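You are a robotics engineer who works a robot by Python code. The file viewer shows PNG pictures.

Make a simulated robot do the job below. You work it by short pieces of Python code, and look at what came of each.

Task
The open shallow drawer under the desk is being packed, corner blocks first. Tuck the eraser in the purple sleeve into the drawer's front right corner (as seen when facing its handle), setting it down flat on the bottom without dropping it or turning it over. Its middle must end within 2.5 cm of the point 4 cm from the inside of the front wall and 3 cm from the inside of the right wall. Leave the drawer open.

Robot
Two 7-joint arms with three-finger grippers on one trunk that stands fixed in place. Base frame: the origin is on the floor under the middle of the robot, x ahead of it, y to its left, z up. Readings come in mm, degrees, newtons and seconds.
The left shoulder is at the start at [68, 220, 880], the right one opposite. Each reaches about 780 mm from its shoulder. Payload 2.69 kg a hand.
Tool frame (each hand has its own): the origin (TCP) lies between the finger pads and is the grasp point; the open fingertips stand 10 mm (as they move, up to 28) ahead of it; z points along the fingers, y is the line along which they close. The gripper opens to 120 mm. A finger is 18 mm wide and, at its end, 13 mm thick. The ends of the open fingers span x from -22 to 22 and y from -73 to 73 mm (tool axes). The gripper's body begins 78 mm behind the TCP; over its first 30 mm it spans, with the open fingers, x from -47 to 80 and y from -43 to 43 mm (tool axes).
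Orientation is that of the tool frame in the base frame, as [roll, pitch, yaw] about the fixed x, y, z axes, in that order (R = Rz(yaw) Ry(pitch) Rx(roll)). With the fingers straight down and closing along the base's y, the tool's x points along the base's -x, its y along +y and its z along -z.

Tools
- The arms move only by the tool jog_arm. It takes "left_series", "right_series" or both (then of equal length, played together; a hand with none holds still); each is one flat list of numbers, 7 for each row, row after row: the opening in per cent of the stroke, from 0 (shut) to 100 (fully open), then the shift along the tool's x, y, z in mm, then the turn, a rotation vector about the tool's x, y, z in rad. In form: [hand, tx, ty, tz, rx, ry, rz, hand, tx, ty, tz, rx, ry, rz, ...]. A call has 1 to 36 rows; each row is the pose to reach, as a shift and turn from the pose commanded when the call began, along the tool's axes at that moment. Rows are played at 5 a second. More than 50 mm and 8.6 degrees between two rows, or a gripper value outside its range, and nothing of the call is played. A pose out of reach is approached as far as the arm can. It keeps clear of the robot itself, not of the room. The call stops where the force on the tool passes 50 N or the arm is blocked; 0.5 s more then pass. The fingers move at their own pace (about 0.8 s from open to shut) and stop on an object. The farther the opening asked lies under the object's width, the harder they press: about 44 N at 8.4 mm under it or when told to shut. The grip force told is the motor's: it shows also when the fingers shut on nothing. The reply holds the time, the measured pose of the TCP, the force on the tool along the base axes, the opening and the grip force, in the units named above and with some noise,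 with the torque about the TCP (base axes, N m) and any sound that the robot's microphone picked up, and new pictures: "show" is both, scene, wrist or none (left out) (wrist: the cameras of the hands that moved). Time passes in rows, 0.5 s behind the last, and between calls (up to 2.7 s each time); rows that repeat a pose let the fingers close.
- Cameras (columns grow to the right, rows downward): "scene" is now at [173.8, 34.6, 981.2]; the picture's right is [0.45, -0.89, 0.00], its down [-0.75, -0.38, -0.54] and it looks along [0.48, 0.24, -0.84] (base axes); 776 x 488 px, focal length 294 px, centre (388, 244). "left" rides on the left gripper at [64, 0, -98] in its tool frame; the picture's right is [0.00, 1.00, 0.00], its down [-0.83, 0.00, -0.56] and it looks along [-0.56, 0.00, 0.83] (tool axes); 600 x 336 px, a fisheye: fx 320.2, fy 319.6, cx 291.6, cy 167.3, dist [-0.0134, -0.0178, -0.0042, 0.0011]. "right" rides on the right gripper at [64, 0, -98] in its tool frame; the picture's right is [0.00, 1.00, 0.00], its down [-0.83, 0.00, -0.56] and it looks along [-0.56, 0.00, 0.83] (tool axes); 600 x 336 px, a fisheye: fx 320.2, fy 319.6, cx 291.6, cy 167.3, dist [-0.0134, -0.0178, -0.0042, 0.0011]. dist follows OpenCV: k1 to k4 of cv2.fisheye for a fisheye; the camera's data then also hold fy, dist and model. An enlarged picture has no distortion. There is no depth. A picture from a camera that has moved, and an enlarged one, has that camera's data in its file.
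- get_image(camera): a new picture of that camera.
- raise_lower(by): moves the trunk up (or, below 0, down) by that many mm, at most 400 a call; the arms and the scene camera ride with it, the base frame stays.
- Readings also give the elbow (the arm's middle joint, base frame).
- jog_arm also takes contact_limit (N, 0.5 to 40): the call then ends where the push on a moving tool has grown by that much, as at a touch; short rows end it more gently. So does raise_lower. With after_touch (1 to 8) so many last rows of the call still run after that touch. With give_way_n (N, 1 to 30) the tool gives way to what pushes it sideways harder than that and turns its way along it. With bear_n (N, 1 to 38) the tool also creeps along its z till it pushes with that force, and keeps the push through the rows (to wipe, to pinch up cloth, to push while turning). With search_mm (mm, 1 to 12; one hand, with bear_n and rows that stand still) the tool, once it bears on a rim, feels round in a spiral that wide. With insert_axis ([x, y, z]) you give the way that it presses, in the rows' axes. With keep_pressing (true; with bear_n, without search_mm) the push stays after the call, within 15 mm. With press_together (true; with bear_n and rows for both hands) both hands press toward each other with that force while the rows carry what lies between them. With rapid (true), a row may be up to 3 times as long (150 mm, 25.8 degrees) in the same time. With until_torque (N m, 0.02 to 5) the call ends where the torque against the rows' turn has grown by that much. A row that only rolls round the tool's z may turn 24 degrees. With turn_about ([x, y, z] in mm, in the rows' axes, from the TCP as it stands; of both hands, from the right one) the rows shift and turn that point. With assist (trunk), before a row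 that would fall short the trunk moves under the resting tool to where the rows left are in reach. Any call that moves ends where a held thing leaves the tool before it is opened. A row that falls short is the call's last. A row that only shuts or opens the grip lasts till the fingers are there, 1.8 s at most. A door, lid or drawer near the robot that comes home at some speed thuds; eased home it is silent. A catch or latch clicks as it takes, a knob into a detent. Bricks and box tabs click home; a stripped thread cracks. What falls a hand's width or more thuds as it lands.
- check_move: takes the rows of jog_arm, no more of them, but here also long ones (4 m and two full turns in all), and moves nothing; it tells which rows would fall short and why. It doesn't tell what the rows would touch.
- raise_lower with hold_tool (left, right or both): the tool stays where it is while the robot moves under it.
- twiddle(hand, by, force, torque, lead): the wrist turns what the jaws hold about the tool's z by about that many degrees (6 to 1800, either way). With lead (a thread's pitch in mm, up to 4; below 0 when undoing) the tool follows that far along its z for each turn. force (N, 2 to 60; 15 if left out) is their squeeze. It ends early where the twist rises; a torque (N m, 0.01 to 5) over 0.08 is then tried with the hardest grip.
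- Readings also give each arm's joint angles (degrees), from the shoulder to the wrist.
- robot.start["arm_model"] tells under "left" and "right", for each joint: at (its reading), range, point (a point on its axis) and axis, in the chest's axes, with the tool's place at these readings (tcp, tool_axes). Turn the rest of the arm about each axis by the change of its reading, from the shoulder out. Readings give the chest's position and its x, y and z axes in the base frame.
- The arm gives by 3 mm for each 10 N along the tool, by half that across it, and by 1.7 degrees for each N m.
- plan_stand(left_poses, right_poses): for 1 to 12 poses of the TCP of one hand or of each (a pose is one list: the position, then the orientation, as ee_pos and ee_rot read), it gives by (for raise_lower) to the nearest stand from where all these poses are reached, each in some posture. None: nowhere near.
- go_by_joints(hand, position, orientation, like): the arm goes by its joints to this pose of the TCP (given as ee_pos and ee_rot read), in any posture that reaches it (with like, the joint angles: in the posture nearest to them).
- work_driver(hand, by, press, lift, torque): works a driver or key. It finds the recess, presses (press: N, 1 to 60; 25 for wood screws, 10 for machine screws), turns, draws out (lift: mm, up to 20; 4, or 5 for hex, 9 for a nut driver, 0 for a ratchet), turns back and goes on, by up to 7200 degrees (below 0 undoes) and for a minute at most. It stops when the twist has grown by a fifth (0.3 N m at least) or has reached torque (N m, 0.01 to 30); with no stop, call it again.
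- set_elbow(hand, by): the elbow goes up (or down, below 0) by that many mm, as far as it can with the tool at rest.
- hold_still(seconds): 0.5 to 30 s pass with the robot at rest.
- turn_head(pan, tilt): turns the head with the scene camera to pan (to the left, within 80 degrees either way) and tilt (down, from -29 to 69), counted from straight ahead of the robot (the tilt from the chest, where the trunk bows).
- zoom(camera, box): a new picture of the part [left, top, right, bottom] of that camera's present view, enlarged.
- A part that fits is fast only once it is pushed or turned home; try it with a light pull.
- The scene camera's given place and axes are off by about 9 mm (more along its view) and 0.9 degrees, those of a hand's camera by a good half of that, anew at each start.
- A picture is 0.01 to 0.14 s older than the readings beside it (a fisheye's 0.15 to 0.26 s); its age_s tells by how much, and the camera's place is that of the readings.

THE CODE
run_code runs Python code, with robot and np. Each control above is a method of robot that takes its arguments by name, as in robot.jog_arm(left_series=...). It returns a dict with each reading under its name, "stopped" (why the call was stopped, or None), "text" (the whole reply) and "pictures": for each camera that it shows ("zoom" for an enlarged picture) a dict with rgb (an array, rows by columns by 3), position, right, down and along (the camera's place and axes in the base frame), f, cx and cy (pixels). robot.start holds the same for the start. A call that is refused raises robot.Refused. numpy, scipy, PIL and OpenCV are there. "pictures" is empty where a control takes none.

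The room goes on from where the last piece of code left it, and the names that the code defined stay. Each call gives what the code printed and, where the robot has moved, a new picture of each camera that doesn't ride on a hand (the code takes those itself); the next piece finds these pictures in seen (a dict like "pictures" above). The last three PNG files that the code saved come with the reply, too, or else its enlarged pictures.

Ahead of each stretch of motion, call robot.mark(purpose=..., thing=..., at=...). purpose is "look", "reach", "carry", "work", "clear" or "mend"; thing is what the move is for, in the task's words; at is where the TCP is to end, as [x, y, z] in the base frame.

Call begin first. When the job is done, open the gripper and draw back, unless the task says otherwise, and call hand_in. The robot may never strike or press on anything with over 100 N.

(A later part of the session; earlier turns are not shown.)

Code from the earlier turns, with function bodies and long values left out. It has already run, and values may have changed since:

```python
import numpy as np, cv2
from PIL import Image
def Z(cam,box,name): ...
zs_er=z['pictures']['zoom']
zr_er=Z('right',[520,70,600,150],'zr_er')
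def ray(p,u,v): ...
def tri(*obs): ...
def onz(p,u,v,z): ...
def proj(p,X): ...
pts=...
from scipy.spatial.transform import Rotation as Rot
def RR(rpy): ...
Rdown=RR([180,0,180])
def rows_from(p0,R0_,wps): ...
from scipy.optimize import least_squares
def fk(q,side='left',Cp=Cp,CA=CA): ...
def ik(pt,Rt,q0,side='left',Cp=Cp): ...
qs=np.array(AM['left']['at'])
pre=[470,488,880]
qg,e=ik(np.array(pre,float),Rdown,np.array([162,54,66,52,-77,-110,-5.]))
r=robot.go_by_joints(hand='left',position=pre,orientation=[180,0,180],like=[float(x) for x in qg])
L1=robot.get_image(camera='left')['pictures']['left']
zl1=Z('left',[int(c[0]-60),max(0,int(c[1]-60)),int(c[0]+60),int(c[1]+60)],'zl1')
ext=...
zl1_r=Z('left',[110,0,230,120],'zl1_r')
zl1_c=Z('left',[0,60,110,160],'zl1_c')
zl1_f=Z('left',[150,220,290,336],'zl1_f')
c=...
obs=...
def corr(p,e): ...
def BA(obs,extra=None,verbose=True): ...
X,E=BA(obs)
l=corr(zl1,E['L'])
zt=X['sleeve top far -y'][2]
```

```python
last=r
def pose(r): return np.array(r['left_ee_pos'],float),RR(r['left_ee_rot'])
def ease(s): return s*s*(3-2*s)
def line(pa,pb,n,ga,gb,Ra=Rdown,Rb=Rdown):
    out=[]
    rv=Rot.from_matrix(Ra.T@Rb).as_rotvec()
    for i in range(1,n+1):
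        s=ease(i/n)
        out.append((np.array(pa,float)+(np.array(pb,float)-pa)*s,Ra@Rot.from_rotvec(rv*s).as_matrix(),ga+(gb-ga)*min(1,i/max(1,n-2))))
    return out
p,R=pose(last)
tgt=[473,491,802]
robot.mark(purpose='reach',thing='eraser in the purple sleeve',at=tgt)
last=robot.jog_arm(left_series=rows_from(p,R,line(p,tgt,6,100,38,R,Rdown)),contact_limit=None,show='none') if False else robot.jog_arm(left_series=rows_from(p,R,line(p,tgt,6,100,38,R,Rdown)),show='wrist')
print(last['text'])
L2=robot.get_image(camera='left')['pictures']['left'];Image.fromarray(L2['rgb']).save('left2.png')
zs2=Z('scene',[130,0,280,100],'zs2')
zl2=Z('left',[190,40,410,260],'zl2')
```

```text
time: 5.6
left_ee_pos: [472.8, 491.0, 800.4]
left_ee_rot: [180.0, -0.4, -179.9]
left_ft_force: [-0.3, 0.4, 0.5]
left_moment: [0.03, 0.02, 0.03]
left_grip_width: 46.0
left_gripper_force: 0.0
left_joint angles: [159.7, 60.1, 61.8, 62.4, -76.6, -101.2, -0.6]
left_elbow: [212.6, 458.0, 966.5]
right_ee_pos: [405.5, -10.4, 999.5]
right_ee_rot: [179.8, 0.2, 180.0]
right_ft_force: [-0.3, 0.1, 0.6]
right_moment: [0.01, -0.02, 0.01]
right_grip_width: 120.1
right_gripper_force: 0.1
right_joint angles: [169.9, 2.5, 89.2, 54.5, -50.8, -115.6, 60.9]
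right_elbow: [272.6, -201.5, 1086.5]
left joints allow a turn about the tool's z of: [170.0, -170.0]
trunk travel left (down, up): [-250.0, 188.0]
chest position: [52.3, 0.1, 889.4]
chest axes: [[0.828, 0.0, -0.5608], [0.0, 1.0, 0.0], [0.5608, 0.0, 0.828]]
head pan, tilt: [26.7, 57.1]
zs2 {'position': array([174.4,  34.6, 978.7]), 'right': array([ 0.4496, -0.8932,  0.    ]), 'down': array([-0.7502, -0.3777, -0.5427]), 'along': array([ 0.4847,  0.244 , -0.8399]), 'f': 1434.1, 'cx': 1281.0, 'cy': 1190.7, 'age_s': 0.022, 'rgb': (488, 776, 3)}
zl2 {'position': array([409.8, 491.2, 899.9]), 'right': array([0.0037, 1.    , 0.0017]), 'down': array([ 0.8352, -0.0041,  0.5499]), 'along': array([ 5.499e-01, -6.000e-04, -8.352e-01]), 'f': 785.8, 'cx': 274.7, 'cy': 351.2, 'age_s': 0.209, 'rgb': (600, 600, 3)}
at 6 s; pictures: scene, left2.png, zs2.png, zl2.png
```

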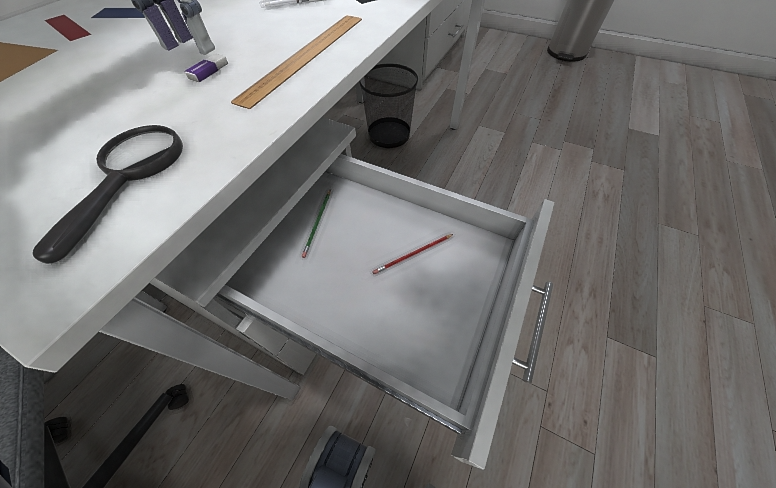

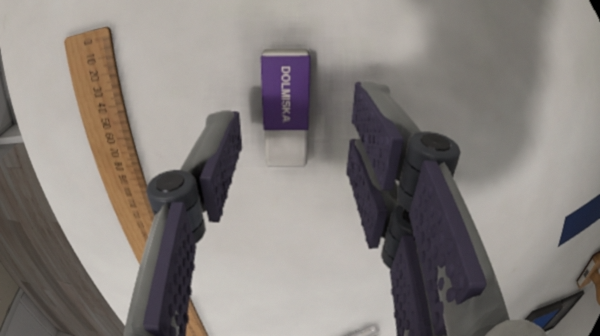

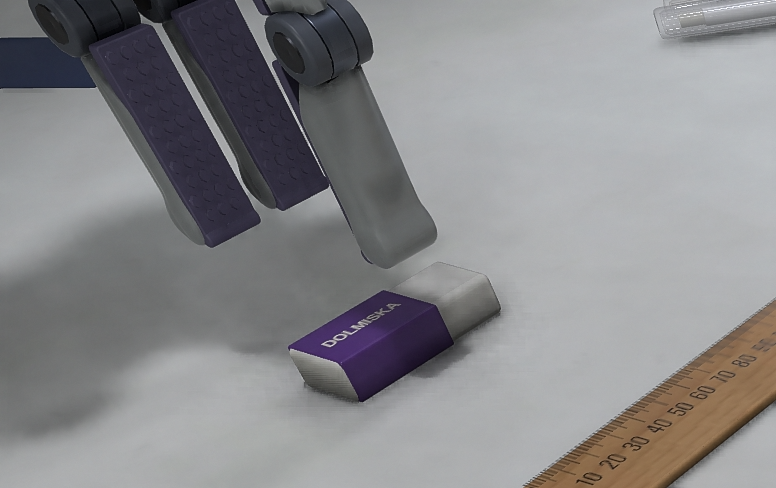

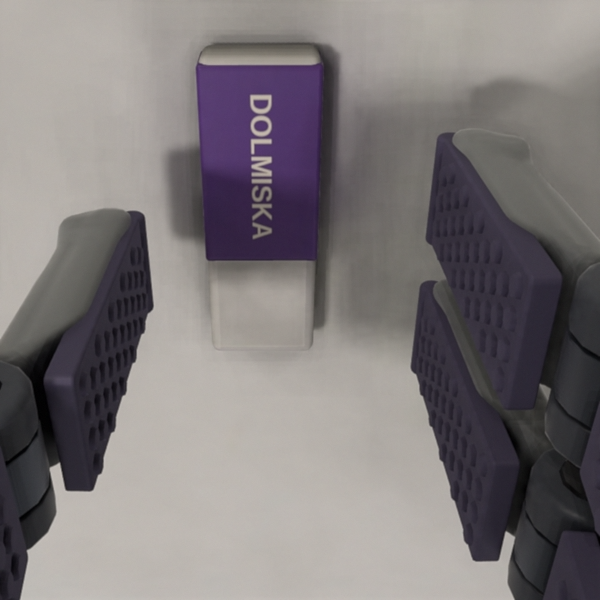

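```python
new={
'sleeve top near -y':[(zs2,350,367),(zl2,197,65)],
'sleeve top near +y':[(zs2,289,346),(zl2,323,65)],
'sleeve top far -y':[(zs2,436,306),(zl2,206,260)],
'sleeve top far +y':[(zs2,384,290),(zl2,317,260)],
'f1a':[(zs2,211,247),(zl2,438,134)],
'f1b':[(zs2,260,221),(zl2,427,237)],
'f2a':[(zs2,281,209),(zl2,420,283)],
'f2b':[(zs2,328,186),(zl2,412,368)],
}
for k,o in new.items(): print(k,tri(*o))
obs2=obs+[(k,c,oo) for k,o in new.items() for c,oo in zip('SL',o)]+[('sleeve bot near -y','S',(zs2,362,402)),('sleeve bot far -y','S',(zs2,454,343))]
pT,RT=pose(last)
def extra(X,E):
    T={k:RT.T@(X[k]-pT) for k in ('f1a','f1b','f2a','f2b')}
    r=[(T['f1a'][0]+T['f2b'][0])/1.5,(T['f1b'][0]+T['f2a'][0])/1.5]
    r+=[(T[k][1]-23)/1.5 for k in T]
    return r
X,E=BA(obs2,extra)
for k in ('f1a','f1b','f2a','f2b'): print(k,(RT.T@(X[k]-pT)).round(1))
l=corr(zl2,E['L']);zt=X['sleeve top far -y'][2];zf=X['f1b'][2]
print('eraser top',[onz(l,*uv,zt) for uv in [(215,349),(311,349),(197,65),(323,65)]])
print('single finger',onz(l,143,212,zf),onz(l,153,308,zf))
```

```text
sleeve top near -y (array([442.5, 478.2, 753.6]), [2.0, 2.0])
sleeve top near +y (array([441.9, 500.9, 754.9]), [2.5, 2.5])
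sleeve top far -y (array([479.2, 478.3, 756.1]), [2.8, 2.8])
sleeve top far +y (array([479.7, 500.7, 755.6]), [2.7, 2.7])
f1a (array([446.4, 518.3, 777.3]), [3.3, 3.3])
f1b (array([463.9, 518. , 777.8]), [3.1, 3.1])
f2a (array([471.9, 517.5, 778.5]), [3.4, 3.4])
f2b (array([489.7, 517.6, 778.5]), [3.4, 3.4])
cost 46.10782895916431 155
S [ 5.4 -0.4  7.8] [-0.09 -0.41  0.7 ]
L [-2.7 -0.6  3.5] [0.28 0.05 0.35]
R [ 0.2  2.9 -2.7] [-0.19 -0.43  0.3 ]
sleeve top near -y [445.3 475.7 751.7] [0.9 1.  2.7]
sleeve top near +y [445.5 498.2 751.7] [0.9 1.  2.7]
sleeve top far -y [483.6 475.4 751.8] [0.9 1.  2.7]
sleeve top far +y [484.  498.1 751.7] [0.9 1.  2.7]
sleeve bot near -y [445.  474.9 741.7] [1.2 1.5 2.9]
sleeve bot far -y [483.  474.5 741.4] [1.3 1.5 3. ]
corner floor [573.  -43.9 488.7] [2.8 2.6 4.5]
corner top [573.7 -44.5 545.8] [2.7 2.5 4.2]
front top outer [616.  -74.7 572.3] [2.9 2.6 4.1]
front top inner [616.4 -58.  572.2] [2.9 2.5 4.1]
pencil tip [532.8  69.1 490.7] [2.3 2.1 4.1]
r0 [428.5 386.7 747.2] [1.1 1.4 2.6]
r80 [508.6 387.4 747.2] [1.2 1.4 2.6]
r300 [729.3 389.5 747.3] [1.4 1.7 2.6]
f1a [450.2 514.4 774.8] [0.9 0.9 3.1]
f1b [468.1 514.5 774.5] [0.9 0.9 3.1]
f2a [476.6 514.2 774.7] [0.9 0.9 3.1]
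f2b [494.8 514.4 774.4] [1.  0.9 3.1]
f1a [22.4 23.5 25.7]
f1b [ 4.5 23.5 26. ]
f2a [-4.  23.2 25.6]
f2b [-22.2  23.3  25.9]
eraser top [array([504.9, 475.4, 751.8]), array([505.1, 496.5, 751.8]), array([444.7, 475.2, 751.8]), array([444.9, 497.6, 751.8])]
single finger [462.9 466.9 774.5] [481.3 466.8 774.5]
at 6 s; pictures: none, as the robot has not moved
```

```python
p,R=pose(last)
g=[475.3,486.9,771.3]
robot.mark(purpose='reach',thing='eraser in the purple sleeve',at=g)
w=[([474.3,488.4,793],Rdown,38),([475.3,486.9,783],Rdown,38),([475.3,486.9,775],Rdown,38),(g,Rdown,38)]
last=robot.jog_arm(left_series=rows_from(p,R,w),contact_limit=6,show='none')
print(last['text'])
if last['stopped'] is None:
    last=robot.jog_arm(left_series=[14,0,0,0,0,0,0],show='none')
    print(last['text'])
L3=robot.get_image(camera='left')['pictures']['left'];Image.fromarray(L3['rgb']).save('left3.png')
zs3=Z('scene',[150,20,260,100],'zs3')
zl3=Z('left',[190,40,410,260],'zl3')
```

```text
time: 7.2
left_ee_pos: [475.0, 486.7, 771.9]
left_ee_rot: [-180.0, 0.2, 180.0]
left_ft_force: [0.2, -0.3, -0.4]
left_moment: [0.04, -0.02, 0.01]
left_grip_width: 46.0
left_gripper_force: 0.1
left_joint angles: [157.6, 61.9, 60.7, 66.2, -76.4, -96.6, 1.2]
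left_elbow: [207.9, 464.2, 951.7]
right_ee_pos: [405.5, -10.4, 999.4]
right_ee_rot: [179.8, 0.2, 180.0]
right_ft_force: [-0.1, -0.1, -0.8]
right_moment: [0.01, 0.03, -0.01]
right_grip_width: 120.1
right_gripper_force: 0.0
right_joint angles: [170.0, 2.5, 89.2, 54.5, -50.8, -115.6, 60.9]
right_elbow: [272.6, -201.5, 1086.5]
left joints allow a turn about the tool's z of: [170.0, -170.0]
trunk travel left (down, up): [-250.0, 188.0]
chest position: [52.3, 0.1, 889.3]
chest axes: [[0.8279, 0.0, -0.5608], [0.0, 1.0, 0.0], [0.5608, 0.0, 0.8279]]
head pan, tilt: [26.7, 57.1]
time: 8.2
left_ee_pos: [475.8, 485.2, 772.6]
left_ee_rot: [-180.0, 0.2, 180.0]
left_ft_force: [0.8, -0.6, -0.3]
left_mean force: [-0.22, 0.23, 0.05]
left_moment: [0.0, -0.02, 0.02]
left_grip_width: 21.7
left_gripper_force: 21.7
left_joint angles: [157.7, 62.1, 60.7, 66.7, -76.5, -96.7, 1.5]
left_elbow: [207.6, 466.6, 953.1]
right_ee_pos: [405.5, -10.4, 999.5]
right_ee_rot: [179.8, 0.2, 180.0]
right_ft_force: [-0.4, -0.5, 0.2]
right_mean force: [0.16, -0.04, -0.14]
right_moment: [0.01, 0.0, 0.02]
right_grip_width: 120.1
right_gripper_force: 0.1
right_joint angles: [169.9, 2.5, 89.2, 54.4, -50.8, -115.6, 60.9]
right_elbow: [272.6, -201.5, 1086.5]
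left joints allow a turn about the tool's z of: [170.0, -170.0]
trunk travel left (down, up): [-250.0, 188.0]
chest position: [52.3, 0.1, 889.4]
chest axes: [[0.828, 0.0, -0.5608], [0.0, 1.0, 0.0], [0.5608, 0.0, 0.828]]
head pan, tilt: [26.7, 57.1]
zs3 {'position': array([174.4,  34.6, 978.6]), 'right': array([ 0.4496, -0.8932,  0.    ]), 'down': array([-0.7502, -0.3777, -0.5427]), 'along': array([ 0.4848,  0.244 , -0.8399]), 'f': 1792.7, 'cx': 1504.3, 'cy': 1366.4, 'age_s': 0.033, 'rgb': (488, 776, 3)}
zl3 {'position': array([410.5, 487.4, 869.9]), 'right': array([ 0.0033,  1.    , -0.003 ]), 'down': array([ 0.8287, -0.001 ,  0.5598]), 'along': array([ 0.5598, -0.0043, -0.8287]), 'f': 785.8, 'cx': 274.7, 'cy': 351.2, 'age_s': 0.221, 'rgb': (600, 600, 3)}
at 8 s; pictures: scene, left3.png, zs3.png, zl3.png
```

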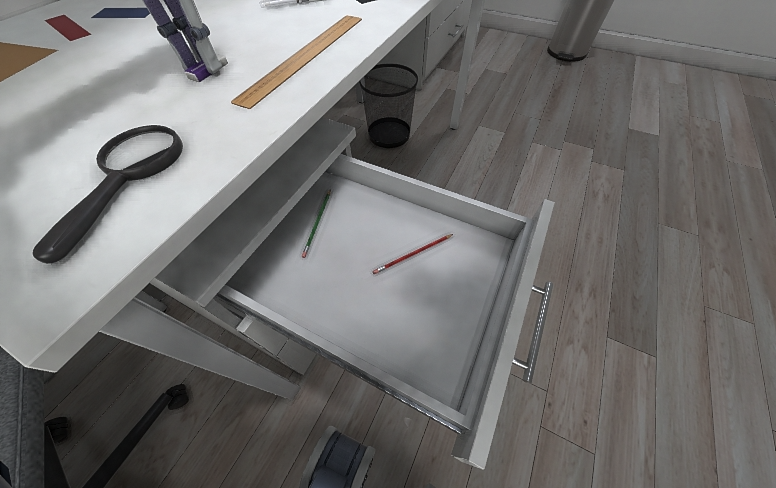

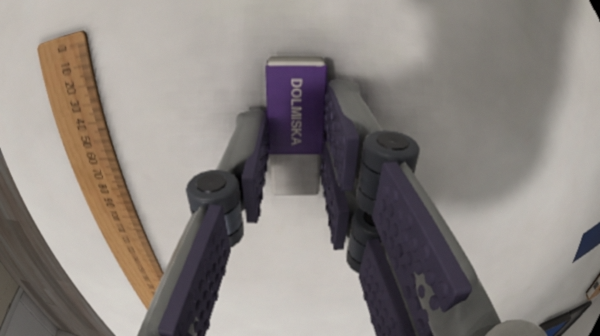

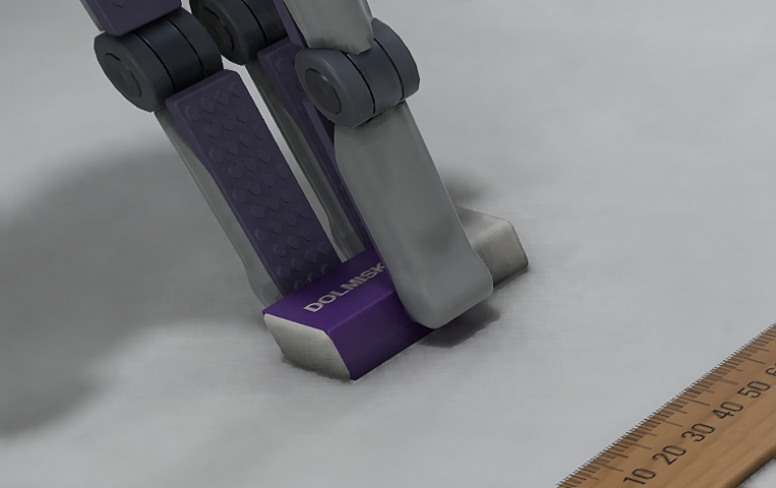

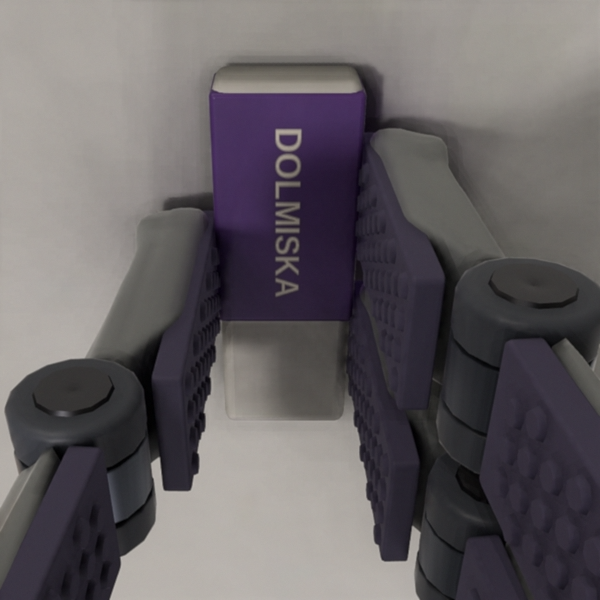

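```python
pG,RG=pose(last)
s3=corr(zs3,E['S']);l3=corr(zl3,E['L'])
for n,a,b in (('single knuckle cap',(318,94),(73,389)),('double knuckle cap',(119,74),(535,285)),('er top near -y',(326,334),(211,93)),('er top near +y',(263,311),(365,93)),('er bot near -y',(353,380),(218,66))):
    P_,res=tri((s3,*a),(l3,*b));print(n,P_,res,'tool',(RG.T@(P_-pG)).round(1),'depth',round((P_-l3['position'])@l3['along'],1))
print('far end',onz(l3,229,419,752),onz(l3,341,419,752))
from scipy.interpolate import CubicSpline
def spline_rows(ctrl,n,gr,Rr=Rdown,ramp=0.25):
    ctrl=np.array(ctrl,float);d=np.r_[0,np.cumsum(np.linalg.norm(np.diff(ctrl,axis=0),axis=1)**0.7)]
    cs=CubicSpline(d,ctrl,bc_type='natural');u=np.linspace(0,d[-1],1000);P=cs(u)
    L=np.r_[0,np.cumsum(np.linalg.norm(np.diff(P,axis=0),axis=1))]
    t=np.linspace(0,1,1001);v=np.minimum(1,np.minimum(t,1-t)/ramp);v=np.sin(v*np.pi/2);s=np.cumsum(v);s/=s[-1]
    return [(cs(np.interp(np.interp(i/n,t,s)*L[-1],L,u)),Rr,gr) for i in range(1,n+1)]
hover=[534,8,620]
wc=spline_rows([pG,[476,481,800],[490,425,820],[522,280,812],[538,170,745],[537,55,672],hover],19,14)
for a,b in zip([(pG,)]+wc,wc): print(b[0].round(0),round(np.linalg.norm(a[0]-b[0])))
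print(robot.check_move(left_series=rows_from(pG,RG,wc+[([535,4,570],Rdown,14),([535,4,515],Rdown,14)]))['text'])
```

```text
single knuckle cap [463.1 462.2 797.5] [0.1, 0.1] tool [ 12.6 -23.  -24.9] depth 86.0
double knuckle cap [451.  510.4 797.5] [0.6, 0.6] tool [ 24.7  25.2 -25. ] depth 79.2
er top near -y [444.1 475.2 752.5] [0.4, 0.4] tool [ 31.8 -10.   20. ] depth 112.9
er top near +y [444.7 497.1 752.5] [0.9, 0.9] tool [31.2 11.9 20. ] depth 113.1
er bot near -y [443.7 475.3 741.4] [1.1, 1.1] tool [32.2 -9.9 31.1] depth 121.9
far end [503.7 475.6 752. ] [503.9 496.4 752. ]
[476. 485. 779.] 6
[476. 483. 796.] 18
[481. 463. 812.] 26
[489. 431. 819.] 34
[497. 395. 823.] 37
[505. 359. 824.] 37
[513. 322. 822.] 37
[521. 287. 814.] 37
[527. 253. 800.] 37
[533. 222. 781.] 37
[536. 191. 760.] 37
[538. 161. 739.] 37
[539. 129. 720.] 37
[539.  97. 701.] 37
[538.  66. 681.] 37
[536.  41. 659.] 34
[535.  23. 638.] 27
[534.  12. 625.] 18
[534.   8. 620.] 6
every row is in reach
at 8 s; pictures: scene
```

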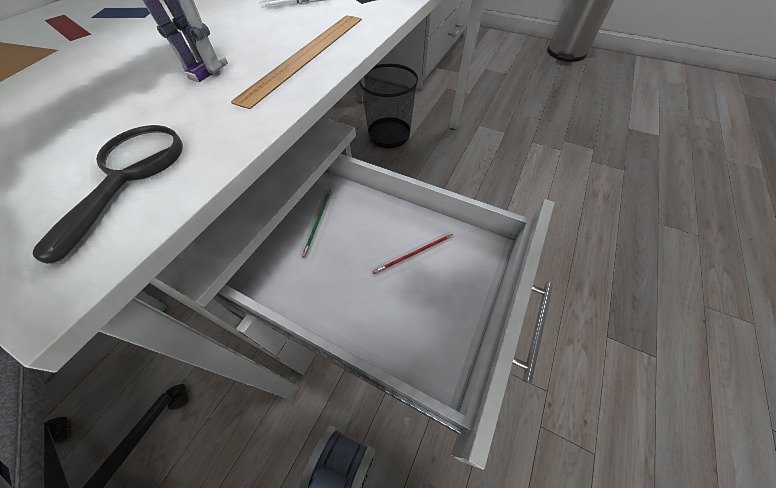

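```python
robot.mark(purpose='carry',thing='eraser in the purple sleeve',at=hover)
last=robot.jog_arm(left_series=rows_from(pG,RG,wc),show='none')
print(last['text'])
L4=robot.get_image(camera='left')['pictures']['left'];Image.fromarray(L4['rgb']).save('left4.png')
zs4=Z('scene',[440,130,600,280],'zs4')
zl4=Z('left',[150,10,410,260],'zl4')
```

```text
time: 12.5
left_ee_pos: [534.0, 9.0, 620.6]
left_ee_rot: [179.7, -0.1, -179.9]
left_ft_force: [-1.0, 0.3, -0.5]
left_moment: [0.01, 0.0, -0.02]
left_grip_width: 21.7
left_gripper_force: 21.5
left_joint angles: [131.4, 2.0, 66.3, 60.2, -71.3, -74.0, 54.0]
left_elbow: [358.9, 204.4, 908.2]
right_ee_pos: [405.4, -10.4, 999.5]
right_ee_rot: [179.8, 0.2, 180.0]
right_ft_force: [0.3, 0.0, 0.3]
right_moment: [0.01, -0.05, -0.02]
right_grip_width: 120.1
right_gripper_force: 0.1
right_joint angles: [169.6, 2.8, 89.1, 55.2, -50.8, -115.1, 61.1]
right_elbow: [271.1, -206.7, 1087.3]
left joints allow a turn about the tool's z of: [220.0, -120.0]
trunk travel left (down, up): [-250.0, 188.0]
chest position: [51.2, -0.4, 891.7]
chest axes: [[0.8296, 0.0, -0.5583], [0.0, 1.0, 0.0], [0.5583, 0.0, 0.8296]]
head pan, tilt: [26.7, 57.1]
zs4 {'position': array([173.7,  34.6, 981.3]), 'right': array([ 0.4496, -0.8932,  0.    ]), 'down': array([-0.7502, -0.3776, -0.5427]), 'along': array([ 0.4848,  0.244 , -0.8399]), 'f': 956.1, 'cx': -41.4, 'cy': 370.9, 'age_s': 0.025, 'rgb': (488, 776, 3)}
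zl4 {'position': array([469.5,   9.8, 718.8]), 'right': array([0.0062, 1.    , 0.0031]), 'down': array([ 0.832 , -0.0069,  0.5547]), 'along': array([ 0.5547, -0.0009, -0.832 ]), 'f': 626.9, 'cx': 330.6, 'cy': 382.8, 'age_s': 0.212, 'rgb': (600, 600, 3)}
at 13 s; pictures: scene, left4.png, zs4.png, zl4.png
```

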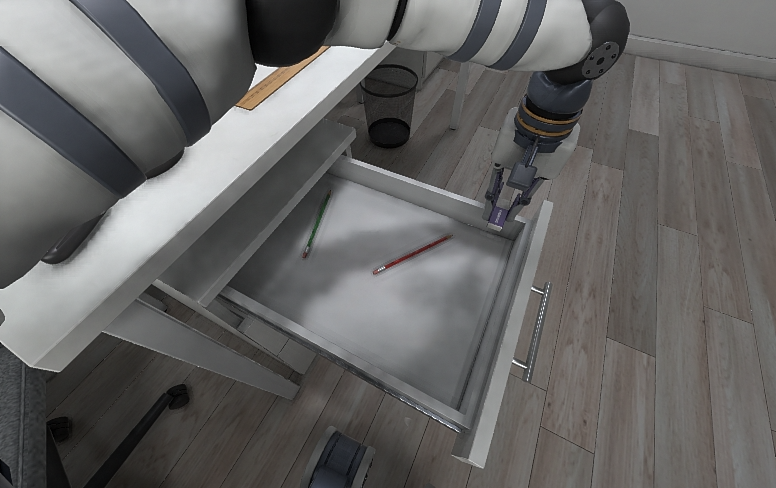

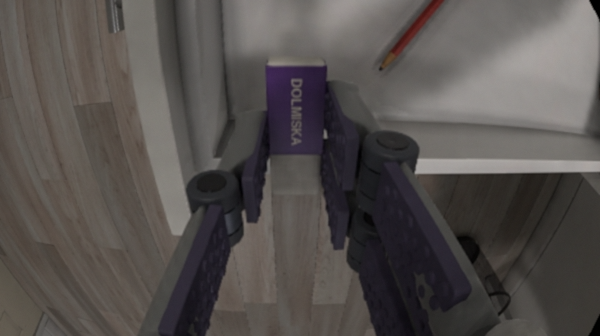

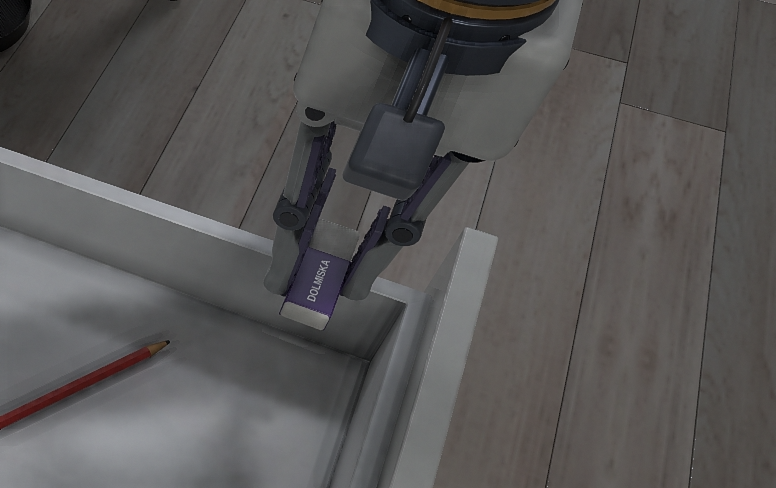

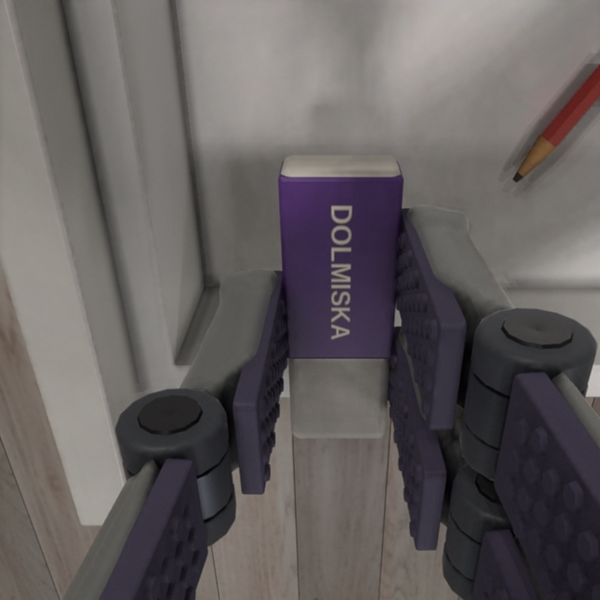

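```python
obs3=obs2+[('corner floor','L',(zl4,207,286)),('corner top','L',(zl4,174,364)),('pencil tip','L',(zl4,514,180)),('front top outer','L',(zl4,80,525)),
 ('corner floor','S',(zs4,369,360)),('corner top','S',(zs4,408,303)),('pencil tip','S',(zs4,170,341)),('front top outer','S',(zs4,498,237)),
 ('e1','S',(zs4,329,315)),('e1','L',(zl4,279,177)),('e2','S',(zs4,285,301)),('e2','L',(zl4,403,177)),('k1','S',(zs4,402,234)),('k1','L',(zl4,170,413)),('k2','S',(zs4,287,219)),('k2','L',(zl4,538,329))]
X,E=BA(obs3,extra)
pH,RH=pose(last)
for k in ('e1','e2','k1','k2'): print(k,(RH.T@(X[k]-pH)).round(1))
l4=corr(zl4,E['L'])
print('front wall foot',onz(l4,175,0,X['corner floor'][2]),onz(l4,207,286,X['corner floor'][2]))
print('front wall top',onz(l4,115,0,X['corner top'][2]),onz(l4,174,364,X['corner top'][2]))
print('right wall foot',onz(l4,590,288,X['corner floor'][2]),'top',onz(l4,597,365,X['corner top'][2]))
```

```text
cost 48.81126792154801 191
S [ 5.2 -1.2  9.6] [ 0.13 -0.46  0.58]
L [-2.8 -0.1  2.9] [0.23 0.08 0.27]
R [ 1.1  3.  -1.1] [-0.29 -0.27  0.27]
sleeve top near -y [445.5 475.6 753.1] [0.9 1.  2.5]
sleeve top near +y [445.6 498.1 753.1] [0.9 0.9 2.5]
sleeve top far -y [483.7 475.4 753.1] [0.9 1.  2.5]
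sleeve top far +y [484.  498.  753.1] [0.9 0.9 2.5]
sleeve bot near -y [445.1 474.8 743.1] [1.2 1.5 2.7]
sleeve bot far -y [483.  474.4 743. ] [1.2 1.5 2.8]
corner floor [573.  -40.6 493.3] [1.9 1.1 3.7]
corner top [573.7 -41.8 549.6] [1.9 1.1 3.5]
front top outer [615.6 -71.7 576.3] [2.2 1.2 3.3]
front top inner [616.1 -55.1 575.8] [2.2 1.4 3.5]
pencil tip [532.9  71.4 495.3] [1.4 1.1 3.1]
r0 [428.8 386.7 748.4] [1.  1.3 2.5]
r80 [508.9 387.5 748.4] [1.1 1.4 2.5]
r300 [729.6 389.8 748.6] [1.3 1.5 2.5]
f1a [450.2 514.3 776. ] [0.9 0.9 2.9]
f1b [468.  514.4 775.7] [0.9 0.9 2.9]
f2a [476.6 514.1 776. ] [0.9 0.9 2.9]
f2b [494.7 514.3 775.6] [1.  0.9 2.9]
e1 [502.1  -1.6 602.2] [1.6 1.  3.9]
e2 [502.8  20.6 600.3] [1.5 1.  3.8]
k1 [520.  -14.3 649. ] [3.8 1.6 5.2]
k2 [510.2  34.  645. ] [2.  1.3 3.7]
e1 [ 31.9 -10.6  18.4]
e2 [31.1 11.6 20.4]
k1 [ 14.1 -23.1 -28.5]
k2 [ 23.8  25.1 -24.2]
front wall foot [478.6 -38.8 493.3] [572.9 -40.2 493.3]
front wall top [476.5 -40.8 549.6] [573.5 -41.7 549.6]
right wall foot [575.6 108.4 493.3] top [575.7  90.8 549.6]
at 13 s; pictures: none, as the robot has not moved
```

```python
robot.mark(purpose='carry',thing='eraser in the purple sleeve',at=[539,4.5,524])
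w=[([536,7.2,612],Rdown,14),([538.3,5.2,594],Rdown,14),([539,4.5,573],Rdown,14),([539,4.5,554],Rdown,14),([539,4.5,542],Rdown,14),([539,4.5,537],Rdown,14)]
last=robot.jog_arm(left_series=rows_from(pH,RH,w),show='none')
print(last['stopped'],last['left_ee_pos'],last['left_ee_rot'],last['left_ft_force'],last['left_grip_width'])
if last['stopped'] is None and np.linalg.norm(last['left_ft_force'])<3:
    p,R=pose(last)
    w=[([539,4.5,z_],Rdown,14) for z_ in (534,531.5,529.5,528,526.5,525,523.5,522,520.5,519,517.5,516)]
    last=robot.jog_arm(left_series=rows_from(p,R,w),contact_limit=3,show='none')
    print(last['text'])
L5=robot.get_image(camera='left')['pictures']['left'];Image.fromarray(L5['rgb']).save('left5.png')
zs5=Z('scene',[440,190,560,290],'zs5')
zl5=Z('left',[150,10,410,260],'zl5')
```

```text
None [540.1, 5.0, 535.8] [-179.7, 0.3, 180.0] [0.5, -0.4, -0.1] 21.7
time: 16.7
left_ee_pos: [538.0, 3.4, 522.8]
left_ee_rot: [179.8, 0.1, -179.9]
left_ft_force: [0.5, -0.3, 1.7]
left_moment: [0.03, -0.05, -0.03]
left_grip_width: 21.7
left_gripper_force: 22.0
left_joint angles: [118.6, -4.0, 62.9, 46.9, -75.1, -67.1, 49.2]
left_elbow: [354.9, 174.6, 838.0]
right_ee_pos: [405.4, -10.4, 999.5]
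right_ee_rot: [179.8, 0.2, 180.0]
right_ft_force: [-0.2, 0.2, 0.1]
right_moment: [0.0, 0.01, 0.01]
right_grip_width: 120.1
right_gripper_force: 0.1
right_joint angles: [169.5, 2.9, 89.1, 55.3, -50.8, -115.1, 61.2]
right_elbow: [274.5, -205.1, 1090.8]
left joints allow a turn about the tool's z of: [220.0, -130.0]
trunk travel left (down, up): [-251.0, 187.0]
chest position: [51.1, -0.4, 892.1]
chest axes: [[0.8299, 0.0, -0.5579], [0.0, 1.0, 0.0], [0.5579, 0.0, 0.8299]]
head pan, tilt: [26.7, 57.1]
stopped in row 10 (left hand): the force on the tool changed by as much as was asked; the commanded pose now lies on the row's line, as far along as the tool got
zs5 {'position': array([173.6,  34.6, 981.8]), 'right': array([ 0.4496, -0.8932,  0.    ]), 'down': array([-0.7502, -0.3777, -0.5428]), 'along': array([ 0.4848,  0.244 , -0.8399]), 'f': 1434.1, 'cx': -158.6, 'cy': 263.5, 'age_s': 0.033, 'rgb': (488, 776, 3)}
zl5 {'position': array([475. ,   4.5, 620.6]), 'right': array([0.0036, 1.    , 0.0016]), 'down': array([ 0.8313, -0.0038,  0.5557]), 'along': array([ 5.557e-01, -7.000e-04, -8.313e-01]), 'f': 626.9, 'cx': 330.6, 'cy': 382.8, 'age_s': 0.22, 'rgb': (600, 600, 3)}
at 17 s; pictures: scene, left5.png, zs5.png, zl5.png
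```

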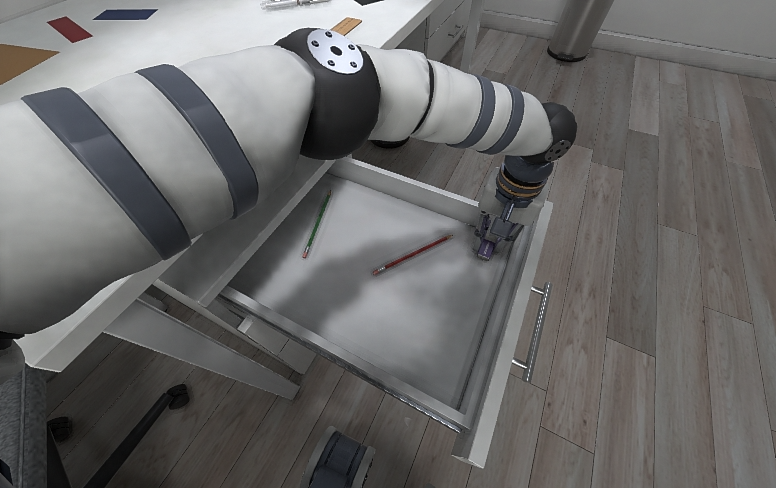

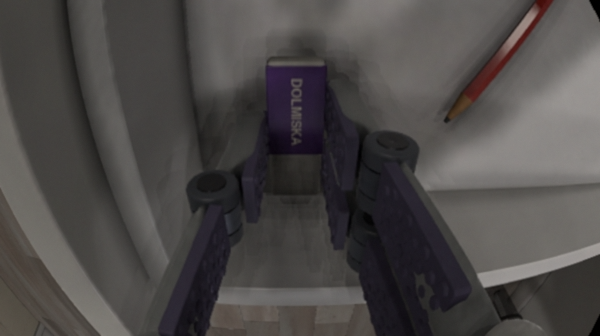

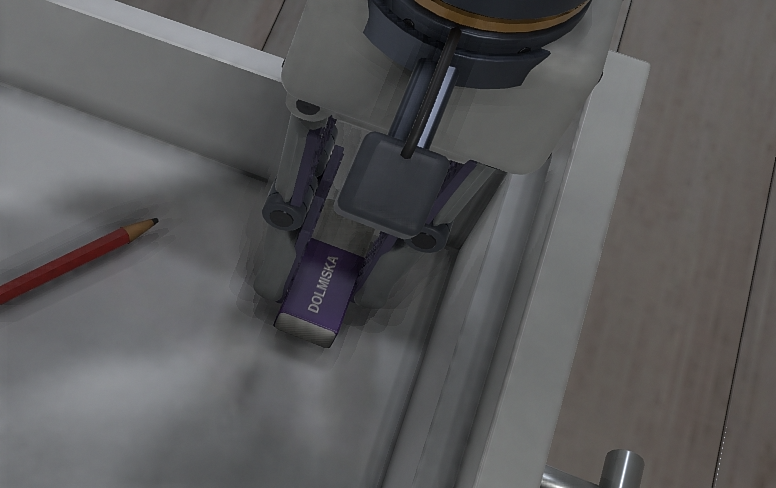

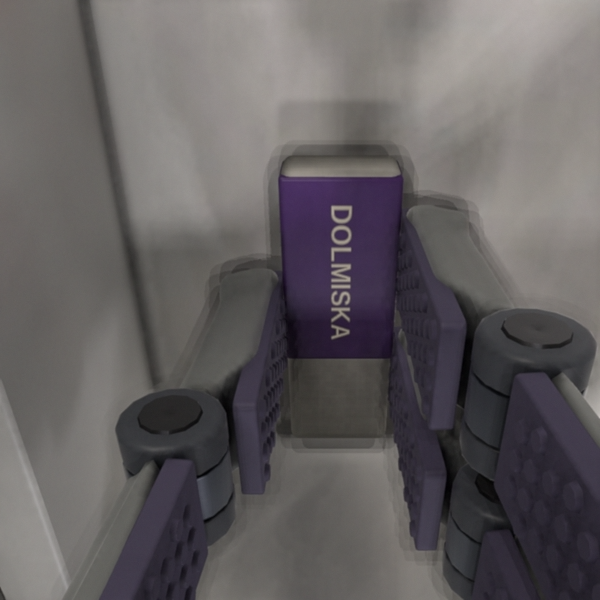

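```python
l5=corr(zl5,E['L']);L5c=corr(L5,E['L'])
print('pencil tip',tri((l4,514,180),(L5c,446,121),(corr(zs5,E['S']),158,220)))
print('front wall foot',onz(l5,85,0,492),onz(l5,157,385,492))
print('right wall foot',onz(L5c,500,187,492),onz(L5c,440,190,492),'top',onz(L5c,290,288,549))
print('eraser top',[onz(l5,*uv,503) for uv in [(279,177),(403,177),(293,437),(384,437)]])
print('knuckle outer',onz(l5,117,430,547.8))
```

```text
pencil tip (array([532.1,  71.2, 497. ]), [0.6, 0.5, 0.9])
front wall foot [480.9 -39.8 492. ] [560.3 -40.1 492. ]
right wall foot [575.4 125.2 492. ] [575.7  82.2 492. ] top [576.    0.8 549. ]
eraser top [array([508.1,  -7.2, 503. ]), array([508.2,  15.2, 503. ]), array([567.9,  -7.1, 503. ]), array([568.1,  14.2, 503. ])]
knuckle outer [530.8 -28.5 547.8]
at 17 s; pictures: none, as the robot has not moved
```

```python
p,R=pose(last)
end=[530,25,680]
robot.mark(purpose='clear',thing='eraser in the purple sleeve',at=end)
last=robot.jog_arm(left_series=[26,0,0,0,0,0,0],show='none')
print(last['stopped'],last['left_ee_pos'],last['left_ft_force'],last['left_grip_width'],last['left_gripper_force'])
if last['stopped'] is None and last['left_grip_width']>28:
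    p,R=pose(last)
    w=[(p+[0,0,6],Rdown,26),(p+[0,0.3,22],Rdown,26),(p+[-0.5,2,48],Rdown,26),(p+[-2,6,78],Rdown,26),(p+[-4,12,108],Rdown,45),(p+[-6,17,133],Rdown,70),([530.5,24,673],Rdown,100),(end,Rdown,100)]
    last=robot.jog_arm(left_series=rows_from(p,R,w),show='none')
    print(last['text'])
L6=robot.get_image(camera='left')['pictures']['left'];Image.fromarray(L6['rgb']).save('left6.png')
zs6=Z('scene',[440,190,560,290],'zs6')
zl6=Z('left',[190,10,350,150],'zl6')
```

```text
None [538.1, 3.4, 522.8] [0.4, 0.5, 0.1] 31.1 0.0
time: 19.6
left_ee_pos: [530.5, 26.9, 679.5]
left_ee_rot: [-179.5, -0.3, -179.9]
left_ft_force: [-0.8, 0.3, -0.4]
left_moment: [0.02, 0.02, -0.01]
left_grip_width: 119.5
left_gripper_force: 0.1
left_joint angles: [137.9, 6.3, 67.9, 64.9, -67.6, -78.0, 53.5]
left_elbow: [352.4, 226.4, 946.2]
right_ee_pos: [405.5, -10.4, 999.5]
right_ee_rot: [179.8, 0.2, 180.0]
right_ft_force: [-0.5, 0.3, 0.2]
right_moment: [0.01, 0.01, -0.01]
right_grip_width: 120.1
right_gripper_force: 0.0
right_joint angles: [169.2, 3.1, 89.0, 56.0, -50.8, -114.7, 61.4]
right_elbow: [273.3, -209.1, 1089.9]
left joints allow a turn about the tool's z of: [220.0, -130.0]
trunk travel left (down, up): [-251.0, 187.0]
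chest position: [50.3, 0.7, 895.5]
chest axes: [[0.8313, 0.0, -0.5559], [0.0, 1.0, 0.0], [0.5559, 0.0, 0.8313]]
head pan, tilt: [26.7, 57.1]
zs6 {'position': array([173.1,  34.6, 984.1]), 'right': array([ 0.4496, -0.8932,  0.    ]), 'down': array([-0.7502, -0.3777, -0.5427]), 'along': array([ 0.4847,  0.244 , -0.8399]), 'f': 1434.1, 'cx': -158.6, 'cy': 263.5, 'age_s': 0.044, 'rgb': (488, 776, 3)}
zl6 {'position': array([468.2,  28.6, 778.2]), 'right': array([ 0.0028,  1.    , -0.0082]), 'down': array([0.8344, 0.0021, 0.5512]), 'along': array([ 0.5512, -0.0084, -0.8343]), 'f': 1062.5, 'cx': 384.8, 'cy': 627.4, 'age_s': 0.198, 'rgb': (600, 600, 3)}
at 20 s; pictures: scene, left6.png, zs6.png, zl6.png
```

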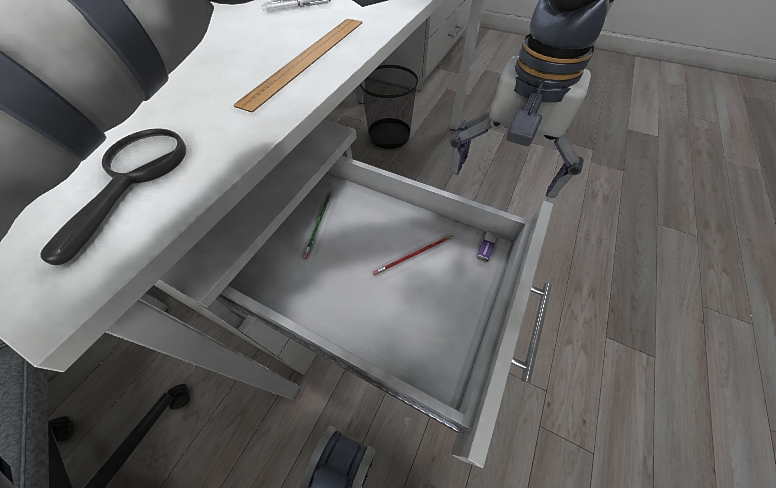

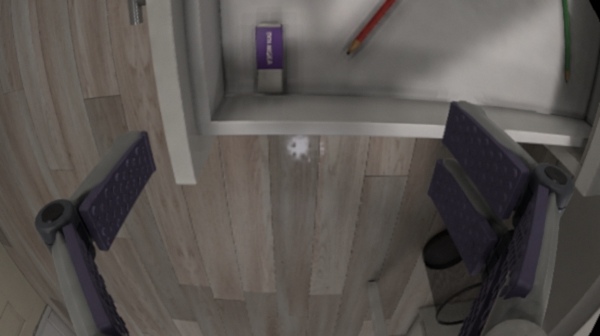

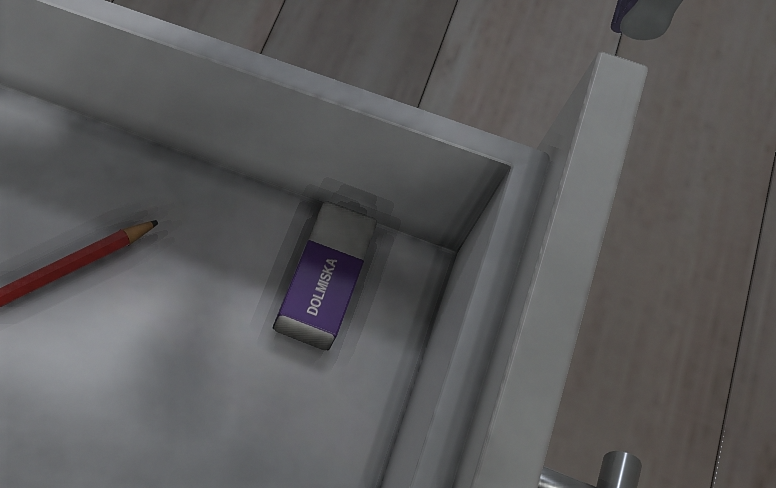

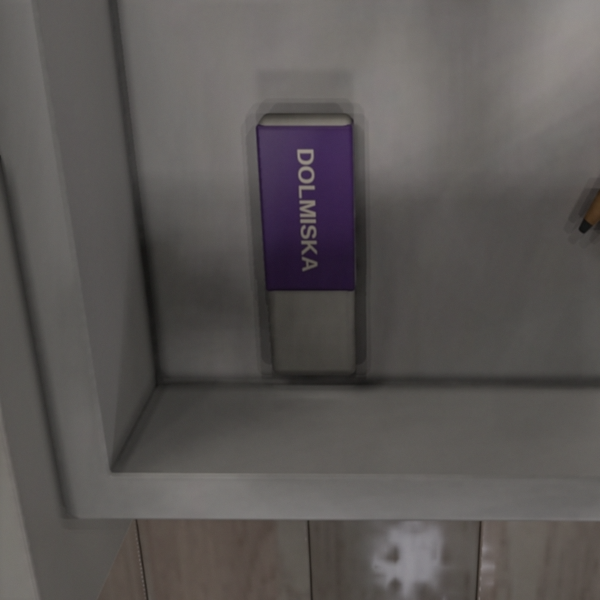

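```python
l6=corr(zl6,E['L']);s6=corr(zs6,E['S'])
c=np.mean([onz(l6,*uv,503.5) for uv in [(257,125),(353,125),(273,373),(353,373)]],0);k=onz(l6,159,383,492.5)
print('hand cam',c,k,'from right',k[0]-c[0],'from front',c[1]-k[1],'err',np.hypot(k[0]-c[0]-30,c[1]-k[1]-40))
c=np.mean([onz(s6,*uv,503.5) for uv in [(279,315),(335,333),(323,203),(376,219)]],0);k=onz(s6,457,252,492.5)
print('scene cam',c,k,'from right',k[0]-c[0],'from front',c[1]-k[1],'err',np.hypot(k[0]-c[0]-30,c[1]-k[1]-40))
```

```text
hand cam [537.4     5.275 503.5  ] [574.  -38.7 492.5] from right 36.60000000000002 from front 43.975 err 7.70458467407558
scene cam [536.      3.125 503.5  ] [573.3 -41.8 492.5] from right 37.299999999999955 from front 44.925 err 8.805999375425785
at 20 s; pictures: none, as the robot has not moved
```

Request:
hand_in()

```text
Handed in.
```

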